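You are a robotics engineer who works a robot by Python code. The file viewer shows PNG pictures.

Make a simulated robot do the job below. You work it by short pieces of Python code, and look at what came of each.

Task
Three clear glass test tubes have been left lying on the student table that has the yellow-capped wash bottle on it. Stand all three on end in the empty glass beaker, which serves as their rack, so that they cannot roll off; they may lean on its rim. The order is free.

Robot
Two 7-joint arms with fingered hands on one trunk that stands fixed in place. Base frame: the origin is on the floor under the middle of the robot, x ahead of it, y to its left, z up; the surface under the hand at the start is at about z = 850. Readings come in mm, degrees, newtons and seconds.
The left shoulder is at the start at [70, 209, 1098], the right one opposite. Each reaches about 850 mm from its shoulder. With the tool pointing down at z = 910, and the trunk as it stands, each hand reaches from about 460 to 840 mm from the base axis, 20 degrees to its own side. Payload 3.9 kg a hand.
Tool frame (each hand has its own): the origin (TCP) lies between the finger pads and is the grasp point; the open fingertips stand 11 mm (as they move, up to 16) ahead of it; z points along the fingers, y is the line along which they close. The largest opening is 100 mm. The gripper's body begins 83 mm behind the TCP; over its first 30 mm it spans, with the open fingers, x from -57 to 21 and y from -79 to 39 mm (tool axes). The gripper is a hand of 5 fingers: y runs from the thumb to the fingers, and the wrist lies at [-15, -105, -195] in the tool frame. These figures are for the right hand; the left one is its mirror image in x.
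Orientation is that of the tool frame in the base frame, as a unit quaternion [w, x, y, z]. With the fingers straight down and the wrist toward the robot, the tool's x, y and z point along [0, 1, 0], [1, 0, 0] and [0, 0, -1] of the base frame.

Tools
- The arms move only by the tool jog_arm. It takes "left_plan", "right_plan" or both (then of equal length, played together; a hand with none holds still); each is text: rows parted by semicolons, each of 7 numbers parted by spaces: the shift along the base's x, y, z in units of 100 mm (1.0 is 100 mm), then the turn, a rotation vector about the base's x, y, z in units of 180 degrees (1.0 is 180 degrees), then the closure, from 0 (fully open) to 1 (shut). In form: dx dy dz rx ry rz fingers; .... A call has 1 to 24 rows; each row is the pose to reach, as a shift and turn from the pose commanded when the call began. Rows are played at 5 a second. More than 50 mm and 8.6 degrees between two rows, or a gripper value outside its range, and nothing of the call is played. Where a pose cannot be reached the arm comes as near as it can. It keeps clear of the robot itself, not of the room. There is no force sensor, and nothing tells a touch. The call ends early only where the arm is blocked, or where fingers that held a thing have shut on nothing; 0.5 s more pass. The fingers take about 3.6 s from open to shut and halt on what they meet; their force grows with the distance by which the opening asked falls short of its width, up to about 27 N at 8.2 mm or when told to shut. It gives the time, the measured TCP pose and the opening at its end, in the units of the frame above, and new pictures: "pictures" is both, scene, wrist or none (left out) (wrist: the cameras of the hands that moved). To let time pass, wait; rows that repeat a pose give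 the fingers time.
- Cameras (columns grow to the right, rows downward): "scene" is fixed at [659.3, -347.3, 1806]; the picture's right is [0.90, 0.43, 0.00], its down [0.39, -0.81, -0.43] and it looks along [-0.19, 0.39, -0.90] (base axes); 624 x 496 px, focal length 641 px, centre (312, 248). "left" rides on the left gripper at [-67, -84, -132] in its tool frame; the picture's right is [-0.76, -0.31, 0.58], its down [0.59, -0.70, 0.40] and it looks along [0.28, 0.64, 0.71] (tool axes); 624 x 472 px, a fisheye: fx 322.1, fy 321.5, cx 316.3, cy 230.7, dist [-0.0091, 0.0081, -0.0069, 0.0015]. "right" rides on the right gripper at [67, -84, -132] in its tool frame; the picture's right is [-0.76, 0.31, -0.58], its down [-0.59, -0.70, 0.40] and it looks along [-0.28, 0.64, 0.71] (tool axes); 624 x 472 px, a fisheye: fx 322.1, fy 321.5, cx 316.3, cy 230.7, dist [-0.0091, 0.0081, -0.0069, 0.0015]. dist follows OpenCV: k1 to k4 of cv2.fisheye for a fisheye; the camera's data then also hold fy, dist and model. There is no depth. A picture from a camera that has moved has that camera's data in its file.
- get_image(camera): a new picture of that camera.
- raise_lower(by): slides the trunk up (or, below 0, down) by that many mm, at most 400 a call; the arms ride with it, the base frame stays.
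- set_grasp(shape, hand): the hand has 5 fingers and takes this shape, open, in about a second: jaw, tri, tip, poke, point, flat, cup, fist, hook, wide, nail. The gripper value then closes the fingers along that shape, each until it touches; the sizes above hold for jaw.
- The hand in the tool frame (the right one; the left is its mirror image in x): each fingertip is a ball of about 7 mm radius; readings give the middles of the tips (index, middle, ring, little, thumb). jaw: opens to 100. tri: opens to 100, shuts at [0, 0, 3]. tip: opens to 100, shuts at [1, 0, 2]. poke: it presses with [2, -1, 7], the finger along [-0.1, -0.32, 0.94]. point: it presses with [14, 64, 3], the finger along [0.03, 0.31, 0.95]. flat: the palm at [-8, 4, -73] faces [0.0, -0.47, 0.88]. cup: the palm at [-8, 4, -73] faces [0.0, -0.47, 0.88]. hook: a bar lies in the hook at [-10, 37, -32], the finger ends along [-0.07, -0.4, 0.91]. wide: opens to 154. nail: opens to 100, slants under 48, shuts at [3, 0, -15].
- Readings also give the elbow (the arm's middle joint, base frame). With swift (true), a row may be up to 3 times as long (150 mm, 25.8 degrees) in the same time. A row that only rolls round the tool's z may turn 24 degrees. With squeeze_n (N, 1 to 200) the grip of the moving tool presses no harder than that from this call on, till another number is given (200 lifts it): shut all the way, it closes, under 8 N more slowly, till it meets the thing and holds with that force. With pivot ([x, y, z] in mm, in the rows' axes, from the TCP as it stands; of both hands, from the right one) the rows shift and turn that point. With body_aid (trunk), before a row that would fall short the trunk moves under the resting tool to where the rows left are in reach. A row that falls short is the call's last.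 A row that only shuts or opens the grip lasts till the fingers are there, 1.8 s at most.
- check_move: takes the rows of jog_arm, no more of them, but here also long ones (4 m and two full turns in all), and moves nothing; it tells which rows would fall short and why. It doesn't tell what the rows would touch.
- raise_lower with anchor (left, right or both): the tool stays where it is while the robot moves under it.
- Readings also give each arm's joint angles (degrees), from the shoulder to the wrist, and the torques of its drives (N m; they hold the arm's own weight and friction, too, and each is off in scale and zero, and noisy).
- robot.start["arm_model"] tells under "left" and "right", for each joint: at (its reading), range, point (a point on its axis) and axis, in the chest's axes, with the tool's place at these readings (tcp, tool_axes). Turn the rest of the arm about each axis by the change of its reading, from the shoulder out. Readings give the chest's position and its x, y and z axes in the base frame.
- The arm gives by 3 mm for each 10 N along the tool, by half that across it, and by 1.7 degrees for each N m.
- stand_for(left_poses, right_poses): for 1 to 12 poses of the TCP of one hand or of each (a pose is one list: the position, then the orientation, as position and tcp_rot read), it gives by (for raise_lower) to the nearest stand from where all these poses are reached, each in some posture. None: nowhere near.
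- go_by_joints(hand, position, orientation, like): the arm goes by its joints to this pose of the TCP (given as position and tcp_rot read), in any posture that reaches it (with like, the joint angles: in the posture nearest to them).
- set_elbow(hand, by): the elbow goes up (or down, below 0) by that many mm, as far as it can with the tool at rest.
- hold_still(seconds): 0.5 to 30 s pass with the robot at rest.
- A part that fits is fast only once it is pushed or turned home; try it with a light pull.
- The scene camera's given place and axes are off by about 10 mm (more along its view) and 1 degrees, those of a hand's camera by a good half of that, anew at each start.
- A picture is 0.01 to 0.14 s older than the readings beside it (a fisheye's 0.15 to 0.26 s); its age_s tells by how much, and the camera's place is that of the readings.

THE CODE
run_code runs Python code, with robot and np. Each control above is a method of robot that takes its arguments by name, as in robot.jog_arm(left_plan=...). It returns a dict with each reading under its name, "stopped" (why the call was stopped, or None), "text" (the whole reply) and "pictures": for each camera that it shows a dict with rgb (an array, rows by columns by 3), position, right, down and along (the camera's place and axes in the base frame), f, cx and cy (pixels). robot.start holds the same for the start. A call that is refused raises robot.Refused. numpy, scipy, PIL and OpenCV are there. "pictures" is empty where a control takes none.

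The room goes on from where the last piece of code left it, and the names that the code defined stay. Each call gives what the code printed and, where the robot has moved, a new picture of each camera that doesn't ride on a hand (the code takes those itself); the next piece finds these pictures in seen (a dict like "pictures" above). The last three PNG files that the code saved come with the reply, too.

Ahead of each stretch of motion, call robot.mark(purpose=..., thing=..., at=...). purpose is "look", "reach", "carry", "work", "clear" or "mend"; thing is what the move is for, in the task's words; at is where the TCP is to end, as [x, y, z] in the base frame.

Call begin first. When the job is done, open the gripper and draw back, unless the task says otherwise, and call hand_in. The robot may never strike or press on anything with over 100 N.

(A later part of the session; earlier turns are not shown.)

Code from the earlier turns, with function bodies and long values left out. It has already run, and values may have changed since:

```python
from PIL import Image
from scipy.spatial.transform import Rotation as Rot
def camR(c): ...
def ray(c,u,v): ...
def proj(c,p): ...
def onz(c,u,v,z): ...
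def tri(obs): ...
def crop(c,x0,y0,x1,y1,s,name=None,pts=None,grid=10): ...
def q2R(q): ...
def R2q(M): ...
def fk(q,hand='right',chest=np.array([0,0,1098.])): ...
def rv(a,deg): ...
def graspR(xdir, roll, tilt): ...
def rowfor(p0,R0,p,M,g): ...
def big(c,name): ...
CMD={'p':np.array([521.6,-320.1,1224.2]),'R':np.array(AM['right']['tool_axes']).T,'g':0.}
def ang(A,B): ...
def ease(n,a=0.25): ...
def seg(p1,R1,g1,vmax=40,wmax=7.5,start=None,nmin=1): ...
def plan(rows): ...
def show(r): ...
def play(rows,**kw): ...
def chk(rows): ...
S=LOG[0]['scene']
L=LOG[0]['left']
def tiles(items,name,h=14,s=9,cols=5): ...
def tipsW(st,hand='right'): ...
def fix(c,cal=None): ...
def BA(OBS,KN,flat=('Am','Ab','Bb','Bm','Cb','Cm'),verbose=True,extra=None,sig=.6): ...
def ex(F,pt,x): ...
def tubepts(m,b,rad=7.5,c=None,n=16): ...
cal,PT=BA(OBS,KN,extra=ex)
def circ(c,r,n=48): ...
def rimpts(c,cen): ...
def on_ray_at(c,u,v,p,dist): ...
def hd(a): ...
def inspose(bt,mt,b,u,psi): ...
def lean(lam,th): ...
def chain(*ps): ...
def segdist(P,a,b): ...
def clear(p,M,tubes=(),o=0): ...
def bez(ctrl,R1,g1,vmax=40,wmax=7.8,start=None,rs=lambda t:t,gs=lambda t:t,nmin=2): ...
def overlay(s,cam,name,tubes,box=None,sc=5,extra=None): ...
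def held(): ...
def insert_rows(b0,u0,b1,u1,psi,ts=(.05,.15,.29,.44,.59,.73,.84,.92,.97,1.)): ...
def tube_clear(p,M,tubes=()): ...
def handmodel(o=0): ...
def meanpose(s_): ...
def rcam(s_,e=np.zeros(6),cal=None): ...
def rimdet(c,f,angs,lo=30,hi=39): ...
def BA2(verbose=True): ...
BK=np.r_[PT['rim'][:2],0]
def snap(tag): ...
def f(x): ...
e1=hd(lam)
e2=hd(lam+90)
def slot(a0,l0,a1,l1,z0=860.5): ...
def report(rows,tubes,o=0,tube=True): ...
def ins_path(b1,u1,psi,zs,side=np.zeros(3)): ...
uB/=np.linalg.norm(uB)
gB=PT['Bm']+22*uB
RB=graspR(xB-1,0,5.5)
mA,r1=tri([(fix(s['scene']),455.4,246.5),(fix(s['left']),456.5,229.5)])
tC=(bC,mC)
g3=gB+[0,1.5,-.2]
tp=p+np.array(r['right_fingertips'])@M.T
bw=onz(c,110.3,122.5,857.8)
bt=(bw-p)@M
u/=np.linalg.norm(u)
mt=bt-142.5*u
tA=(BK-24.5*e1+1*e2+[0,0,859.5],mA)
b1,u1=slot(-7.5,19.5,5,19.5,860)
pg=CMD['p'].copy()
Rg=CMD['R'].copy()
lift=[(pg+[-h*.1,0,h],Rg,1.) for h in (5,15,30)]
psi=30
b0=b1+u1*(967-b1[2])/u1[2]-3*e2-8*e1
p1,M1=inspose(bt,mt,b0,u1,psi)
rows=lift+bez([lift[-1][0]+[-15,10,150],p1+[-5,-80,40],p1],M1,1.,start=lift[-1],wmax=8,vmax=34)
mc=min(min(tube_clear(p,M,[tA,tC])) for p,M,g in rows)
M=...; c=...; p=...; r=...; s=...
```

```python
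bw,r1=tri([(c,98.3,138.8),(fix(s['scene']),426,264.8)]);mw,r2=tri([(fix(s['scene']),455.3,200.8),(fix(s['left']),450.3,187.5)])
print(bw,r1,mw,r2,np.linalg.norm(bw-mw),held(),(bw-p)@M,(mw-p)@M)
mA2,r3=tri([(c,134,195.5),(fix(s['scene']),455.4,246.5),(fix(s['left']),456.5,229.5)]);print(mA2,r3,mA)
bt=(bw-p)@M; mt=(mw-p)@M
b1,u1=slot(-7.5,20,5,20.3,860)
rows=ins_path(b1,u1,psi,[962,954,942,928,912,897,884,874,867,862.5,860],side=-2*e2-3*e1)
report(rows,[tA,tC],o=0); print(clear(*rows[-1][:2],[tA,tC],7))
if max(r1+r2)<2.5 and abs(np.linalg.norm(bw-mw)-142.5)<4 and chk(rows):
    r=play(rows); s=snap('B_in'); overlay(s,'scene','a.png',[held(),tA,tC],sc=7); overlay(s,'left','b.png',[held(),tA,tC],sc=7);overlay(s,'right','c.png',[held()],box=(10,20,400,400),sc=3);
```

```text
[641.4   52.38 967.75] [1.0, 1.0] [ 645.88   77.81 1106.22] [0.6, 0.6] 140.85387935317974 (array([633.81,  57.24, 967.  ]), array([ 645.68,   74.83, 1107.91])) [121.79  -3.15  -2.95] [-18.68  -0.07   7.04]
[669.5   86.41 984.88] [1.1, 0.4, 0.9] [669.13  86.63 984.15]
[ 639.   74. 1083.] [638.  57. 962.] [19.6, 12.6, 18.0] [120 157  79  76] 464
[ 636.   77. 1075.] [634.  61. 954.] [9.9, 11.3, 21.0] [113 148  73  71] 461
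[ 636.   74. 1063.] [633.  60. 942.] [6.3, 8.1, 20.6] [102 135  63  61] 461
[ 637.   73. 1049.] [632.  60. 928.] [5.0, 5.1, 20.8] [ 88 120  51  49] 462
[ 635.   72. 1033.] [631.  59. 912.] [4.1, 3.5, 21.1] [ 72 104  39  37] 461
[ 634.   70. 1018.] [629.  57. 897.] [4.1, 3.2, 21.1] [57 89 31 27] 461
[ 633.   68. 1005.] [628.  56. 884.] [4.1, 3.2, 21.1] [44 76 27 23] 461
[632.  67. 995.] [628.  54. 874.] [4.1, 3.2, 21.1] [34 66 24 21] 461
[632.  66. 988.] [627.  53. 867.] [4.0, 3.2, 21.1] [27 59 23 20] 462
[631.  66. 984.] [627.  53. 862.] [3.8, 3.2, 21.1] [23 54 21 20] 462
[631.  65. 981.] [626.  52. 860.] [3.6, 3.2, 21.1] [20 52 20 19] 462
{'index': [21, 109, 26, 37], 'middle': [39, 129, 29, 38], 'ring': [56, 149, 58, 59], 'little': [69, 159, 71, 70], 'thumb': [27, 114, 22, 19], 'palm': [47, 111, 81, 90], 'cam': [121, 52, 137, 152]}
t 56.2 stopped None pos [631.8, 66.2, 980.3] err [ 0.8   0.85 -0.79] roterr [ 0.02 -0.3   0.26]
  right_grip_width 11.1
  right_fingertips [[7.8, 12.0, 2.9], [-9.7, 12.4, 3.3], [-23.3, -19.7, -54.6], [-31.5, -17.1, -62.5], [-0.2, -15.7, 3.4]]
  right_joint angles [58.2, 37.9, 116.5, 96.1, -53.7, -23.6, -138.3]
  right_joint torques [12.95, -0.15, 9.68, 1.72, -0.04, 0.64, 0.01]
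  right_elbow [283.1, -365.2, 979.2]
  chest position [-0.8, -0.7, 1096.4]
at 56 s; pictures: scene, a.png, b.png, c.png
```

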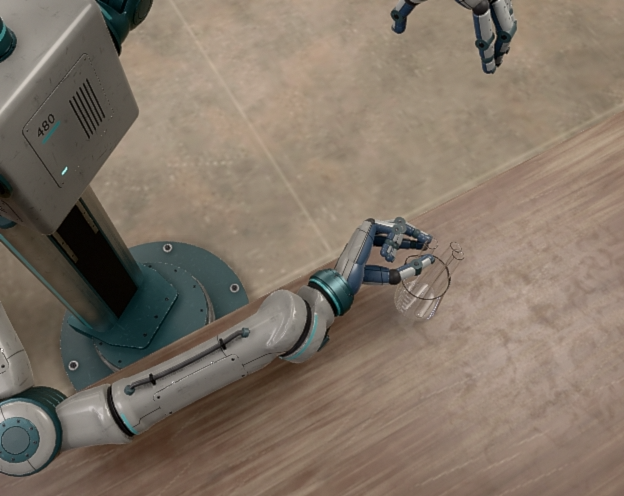

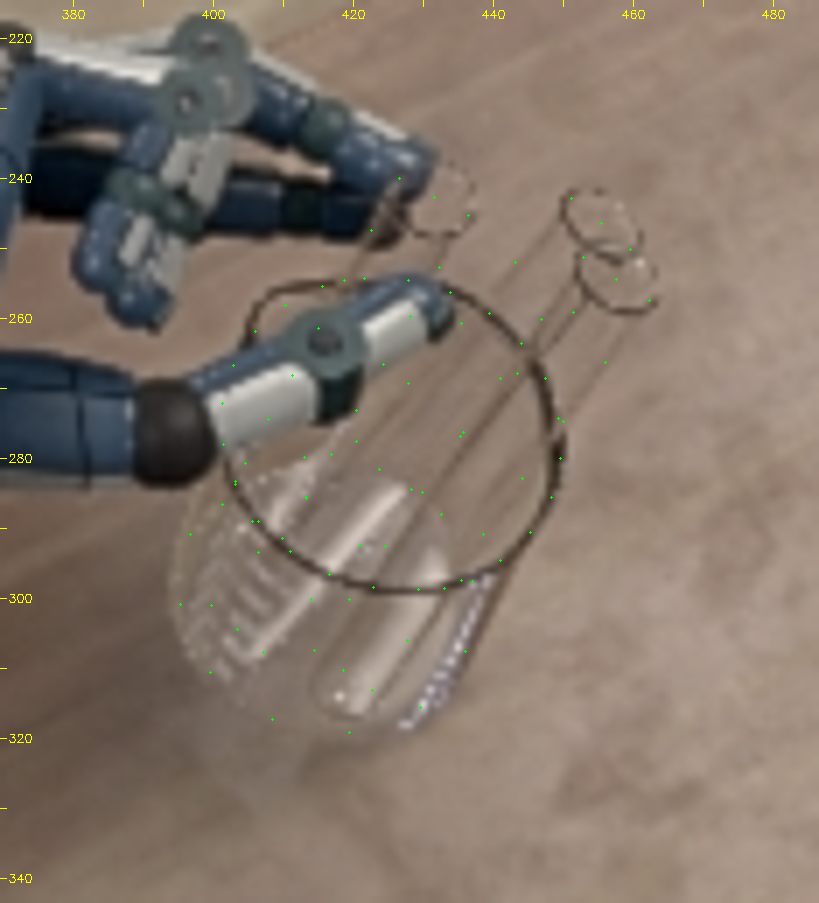

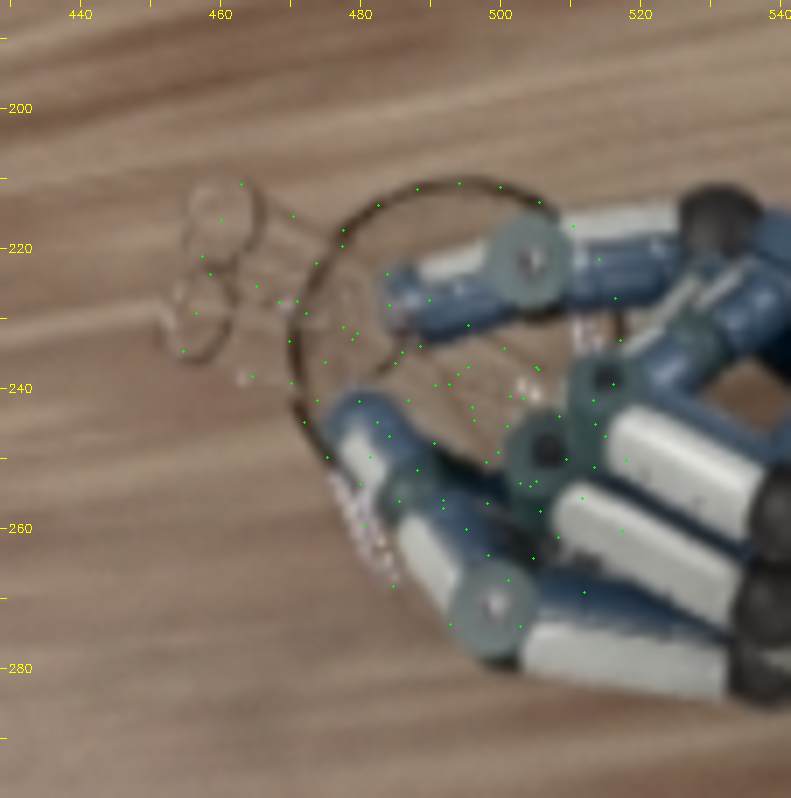

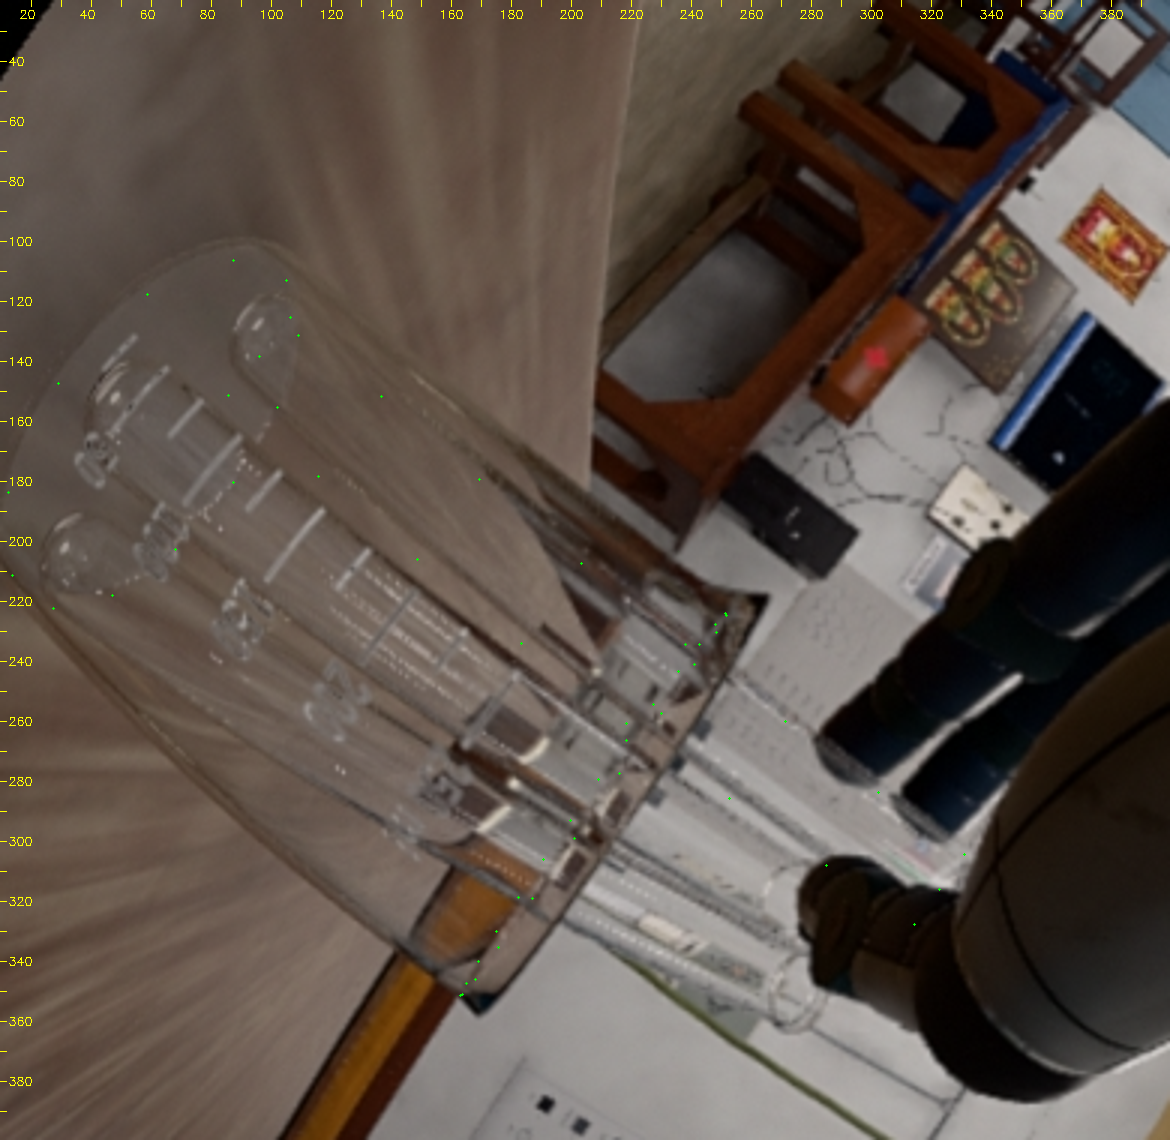

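```python
pin,Rin=CMD['p'].copy(),CMD['R'].copy(); back=-Rin[:,2]
rel=[(pin,Rin,.72)]+[(pin+back*d+[0,0,d*.35],Rin,.72) for d in (6,18,34)]
pe=np.array([560,-70,1090.]); w=Rot.from_matrix(graspR(150,0,0)@Rin.T).as_rotvec(); Re=Rot.from_rotvec(w*.5).as_matrix()@Rin
rows=rel+bez([rel[-1][0]+back*45+[0,0,25],pe],Re,0.,start=rel[-1],vmax=20,nmin=12,gs=lambda t:t)
report(rows,[tA,tC,held()],o=12,tube=False)
robot.mark(purpose='clear',thing='last test tube',at=[float(v) for v in pe])
if chk(rows):
    r=play(rows); s=snap('end'); crop(s['scene'],370,215,490,335,8,'a.png'); crop(s['left'],425,185,545,295,8,'b.png'); big(s['right'],'c.png')
```

```text
[631.  65. 981.]   [23 52 25 19  9] 462
[626.  62. 984.]   [26 54 30 26 11] 456
[615.  56. 989.]   [31 59 42 38 17] 444
[602.  48. 995.]   [41 66 59 55 30] 428
[598.  46. 998.]   [45 71 63 60 33] 422
[ 592.   42. 1003.]   [52 82 71 69 39] 411
[ 586.   35. 1009.]   [60 96 80 81 45] 399
[ 581.   27. 1016.]   [ 69 111  89  91  53] 389
[ 576.   18. 1024.]   [ 79 128  99  98  62] 381
[ 572.    8. 1033.]   [ 89 146 110 107  72] 375
[ 568.   -4. 1042.]   [100 165 121 117  83] 372
[ 565.  -17. 1052.]   [113 185 134 128  95] 371
[ 563.  -32. 1063.]   [126 198 147 140 110] 373
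[ 561.  -47. 1074.]   [141 209 163 154 126] 377
[ 560.  -62. 1084.]   [155 219 177 168 141] 384
[ 560.  -70. 1090.]   [163 225 185 176 149] 388
t 60.7 stopped None pos [561.5, -68.8, 1091.3] err [1.5 1.2 1.3] roterr [-0.09  0.08 -0.05]
  right_grip_width 99.7
  right_fingertips [[8.9, 55.7, 0.0], [-8.8, 57.7, 4.4], [-24.3, -17.2, -41.0], [-33.0, -16.2, -49.0], [-0.1, -57.9, 3.4]]
  right_joint angles [148.3, 53.5, 44.3, 115.0, -37.8, -24.2, -60.9]
  right_joint torques [9.54, -4.15, 9.61, -5.05, -0.17, 1.03, -0.05]
  right_elbow [187.2, -429.8, 1247.0]
  chest position [-0.5, -0.9, 1096.4]
at 61 s; pictures: scene, a.png, b.png, c.png
```

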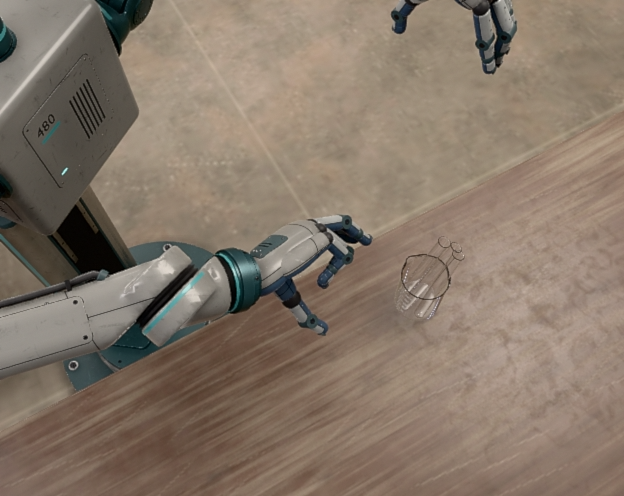

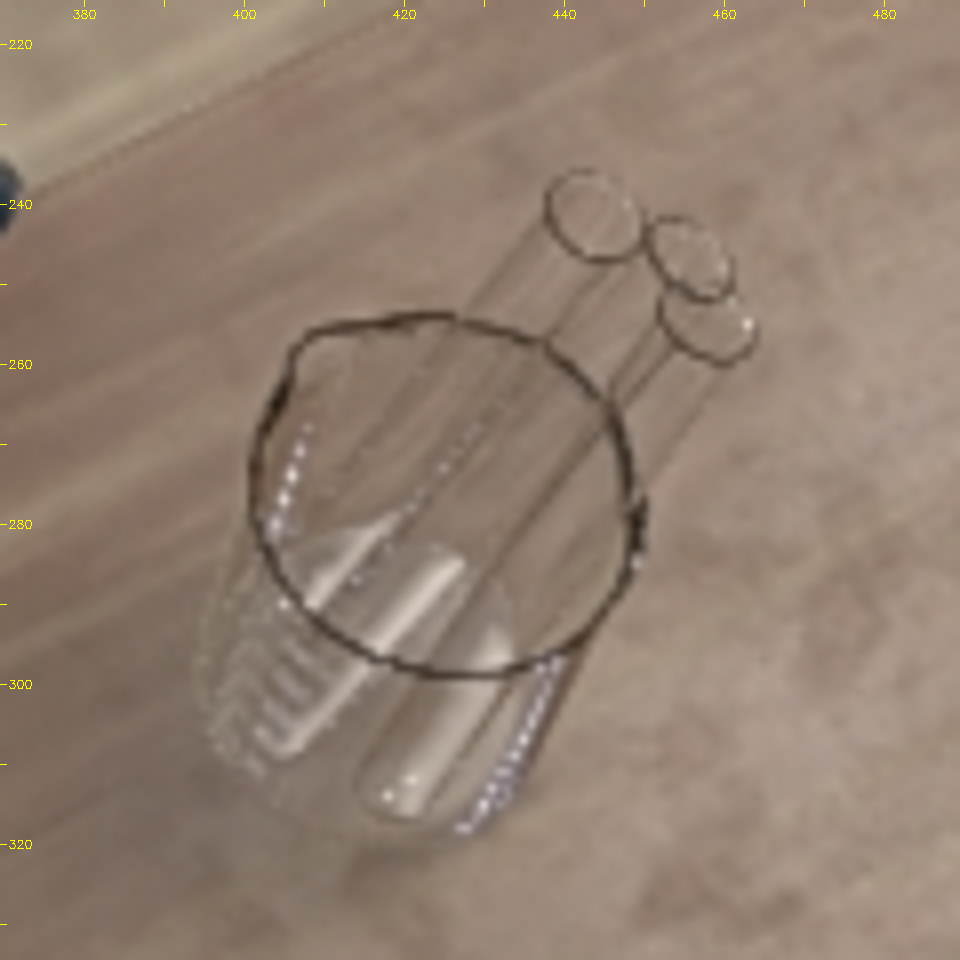

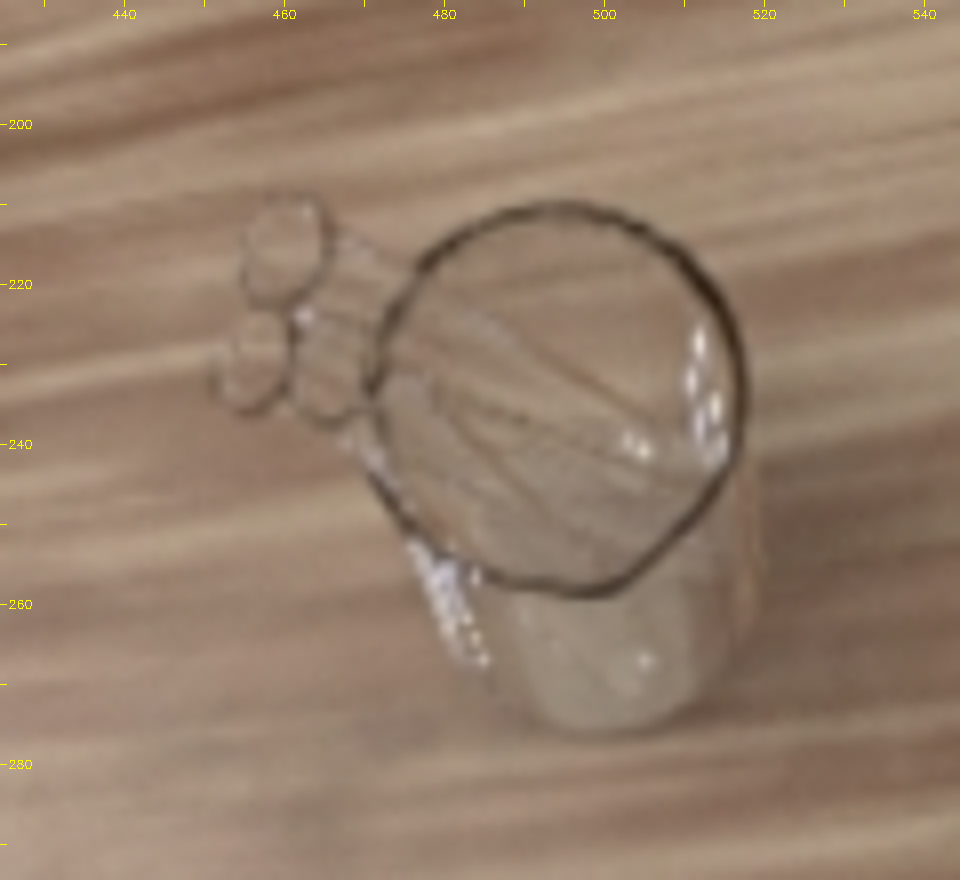

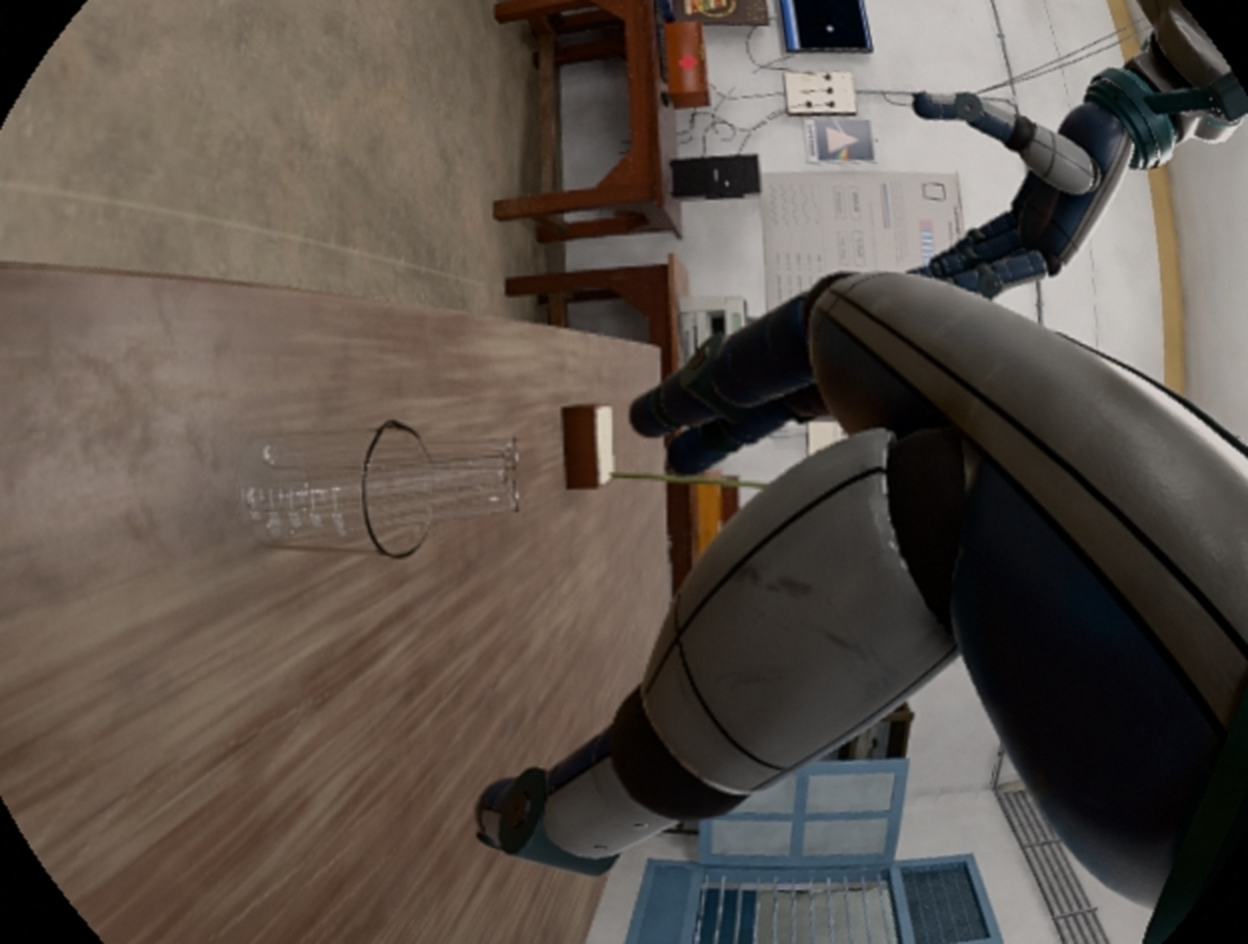

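```python
import time; time.sleep(2)
s2=snap('end2')
for n,a,b in [('3',(443.6,241.4),(466,230.5)),('1',(455.8,246.7),(456,229.3)),('2',(458,255),(460.3,215.6))]: print(n,*tri([(fix(s2['scene']),*a),(fix(s2['left']),*b)]))
Image.fromarray(np.hstack([crop(x,370,215,490,335,5) for x in (S,s['scene'],s2['scene'])])).save('a.png')
Image.fromarray(np.hstack([crop(x,380,0,624,300,3) for x in (L,s2['left'])])).save('b.png')
```

```text
3 [652.24  80.15 997.65] [0.5, 0.5]
1 [669.89  86.85 983.92] [0.2, 0.2]
2 [676.44  71.59 992.22] [0.1, 0.1]
at 61 s; pictures: a.png, b.png
```

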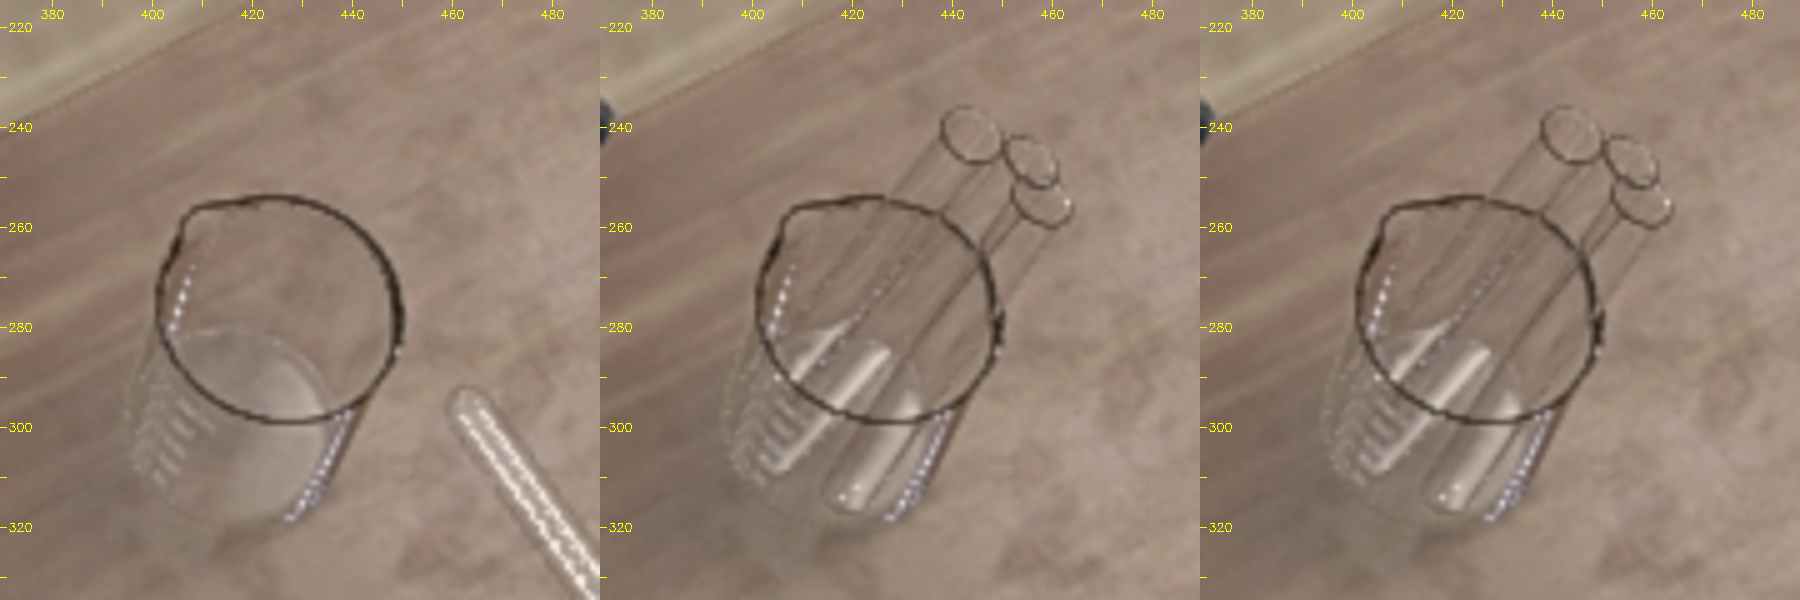

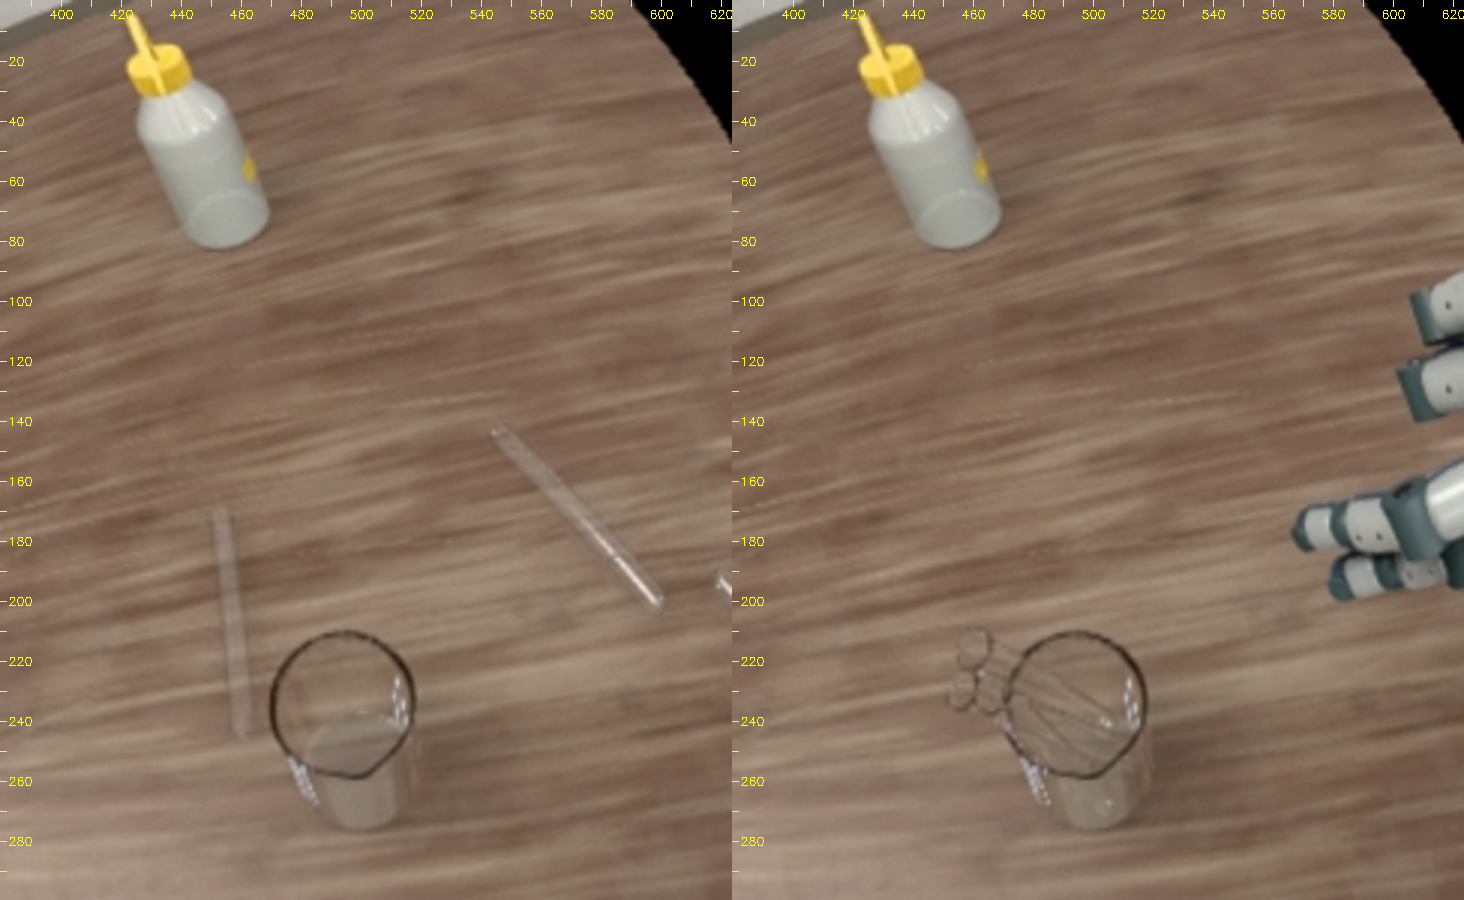

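Request:
hand_in()

```text
Handed in.
```

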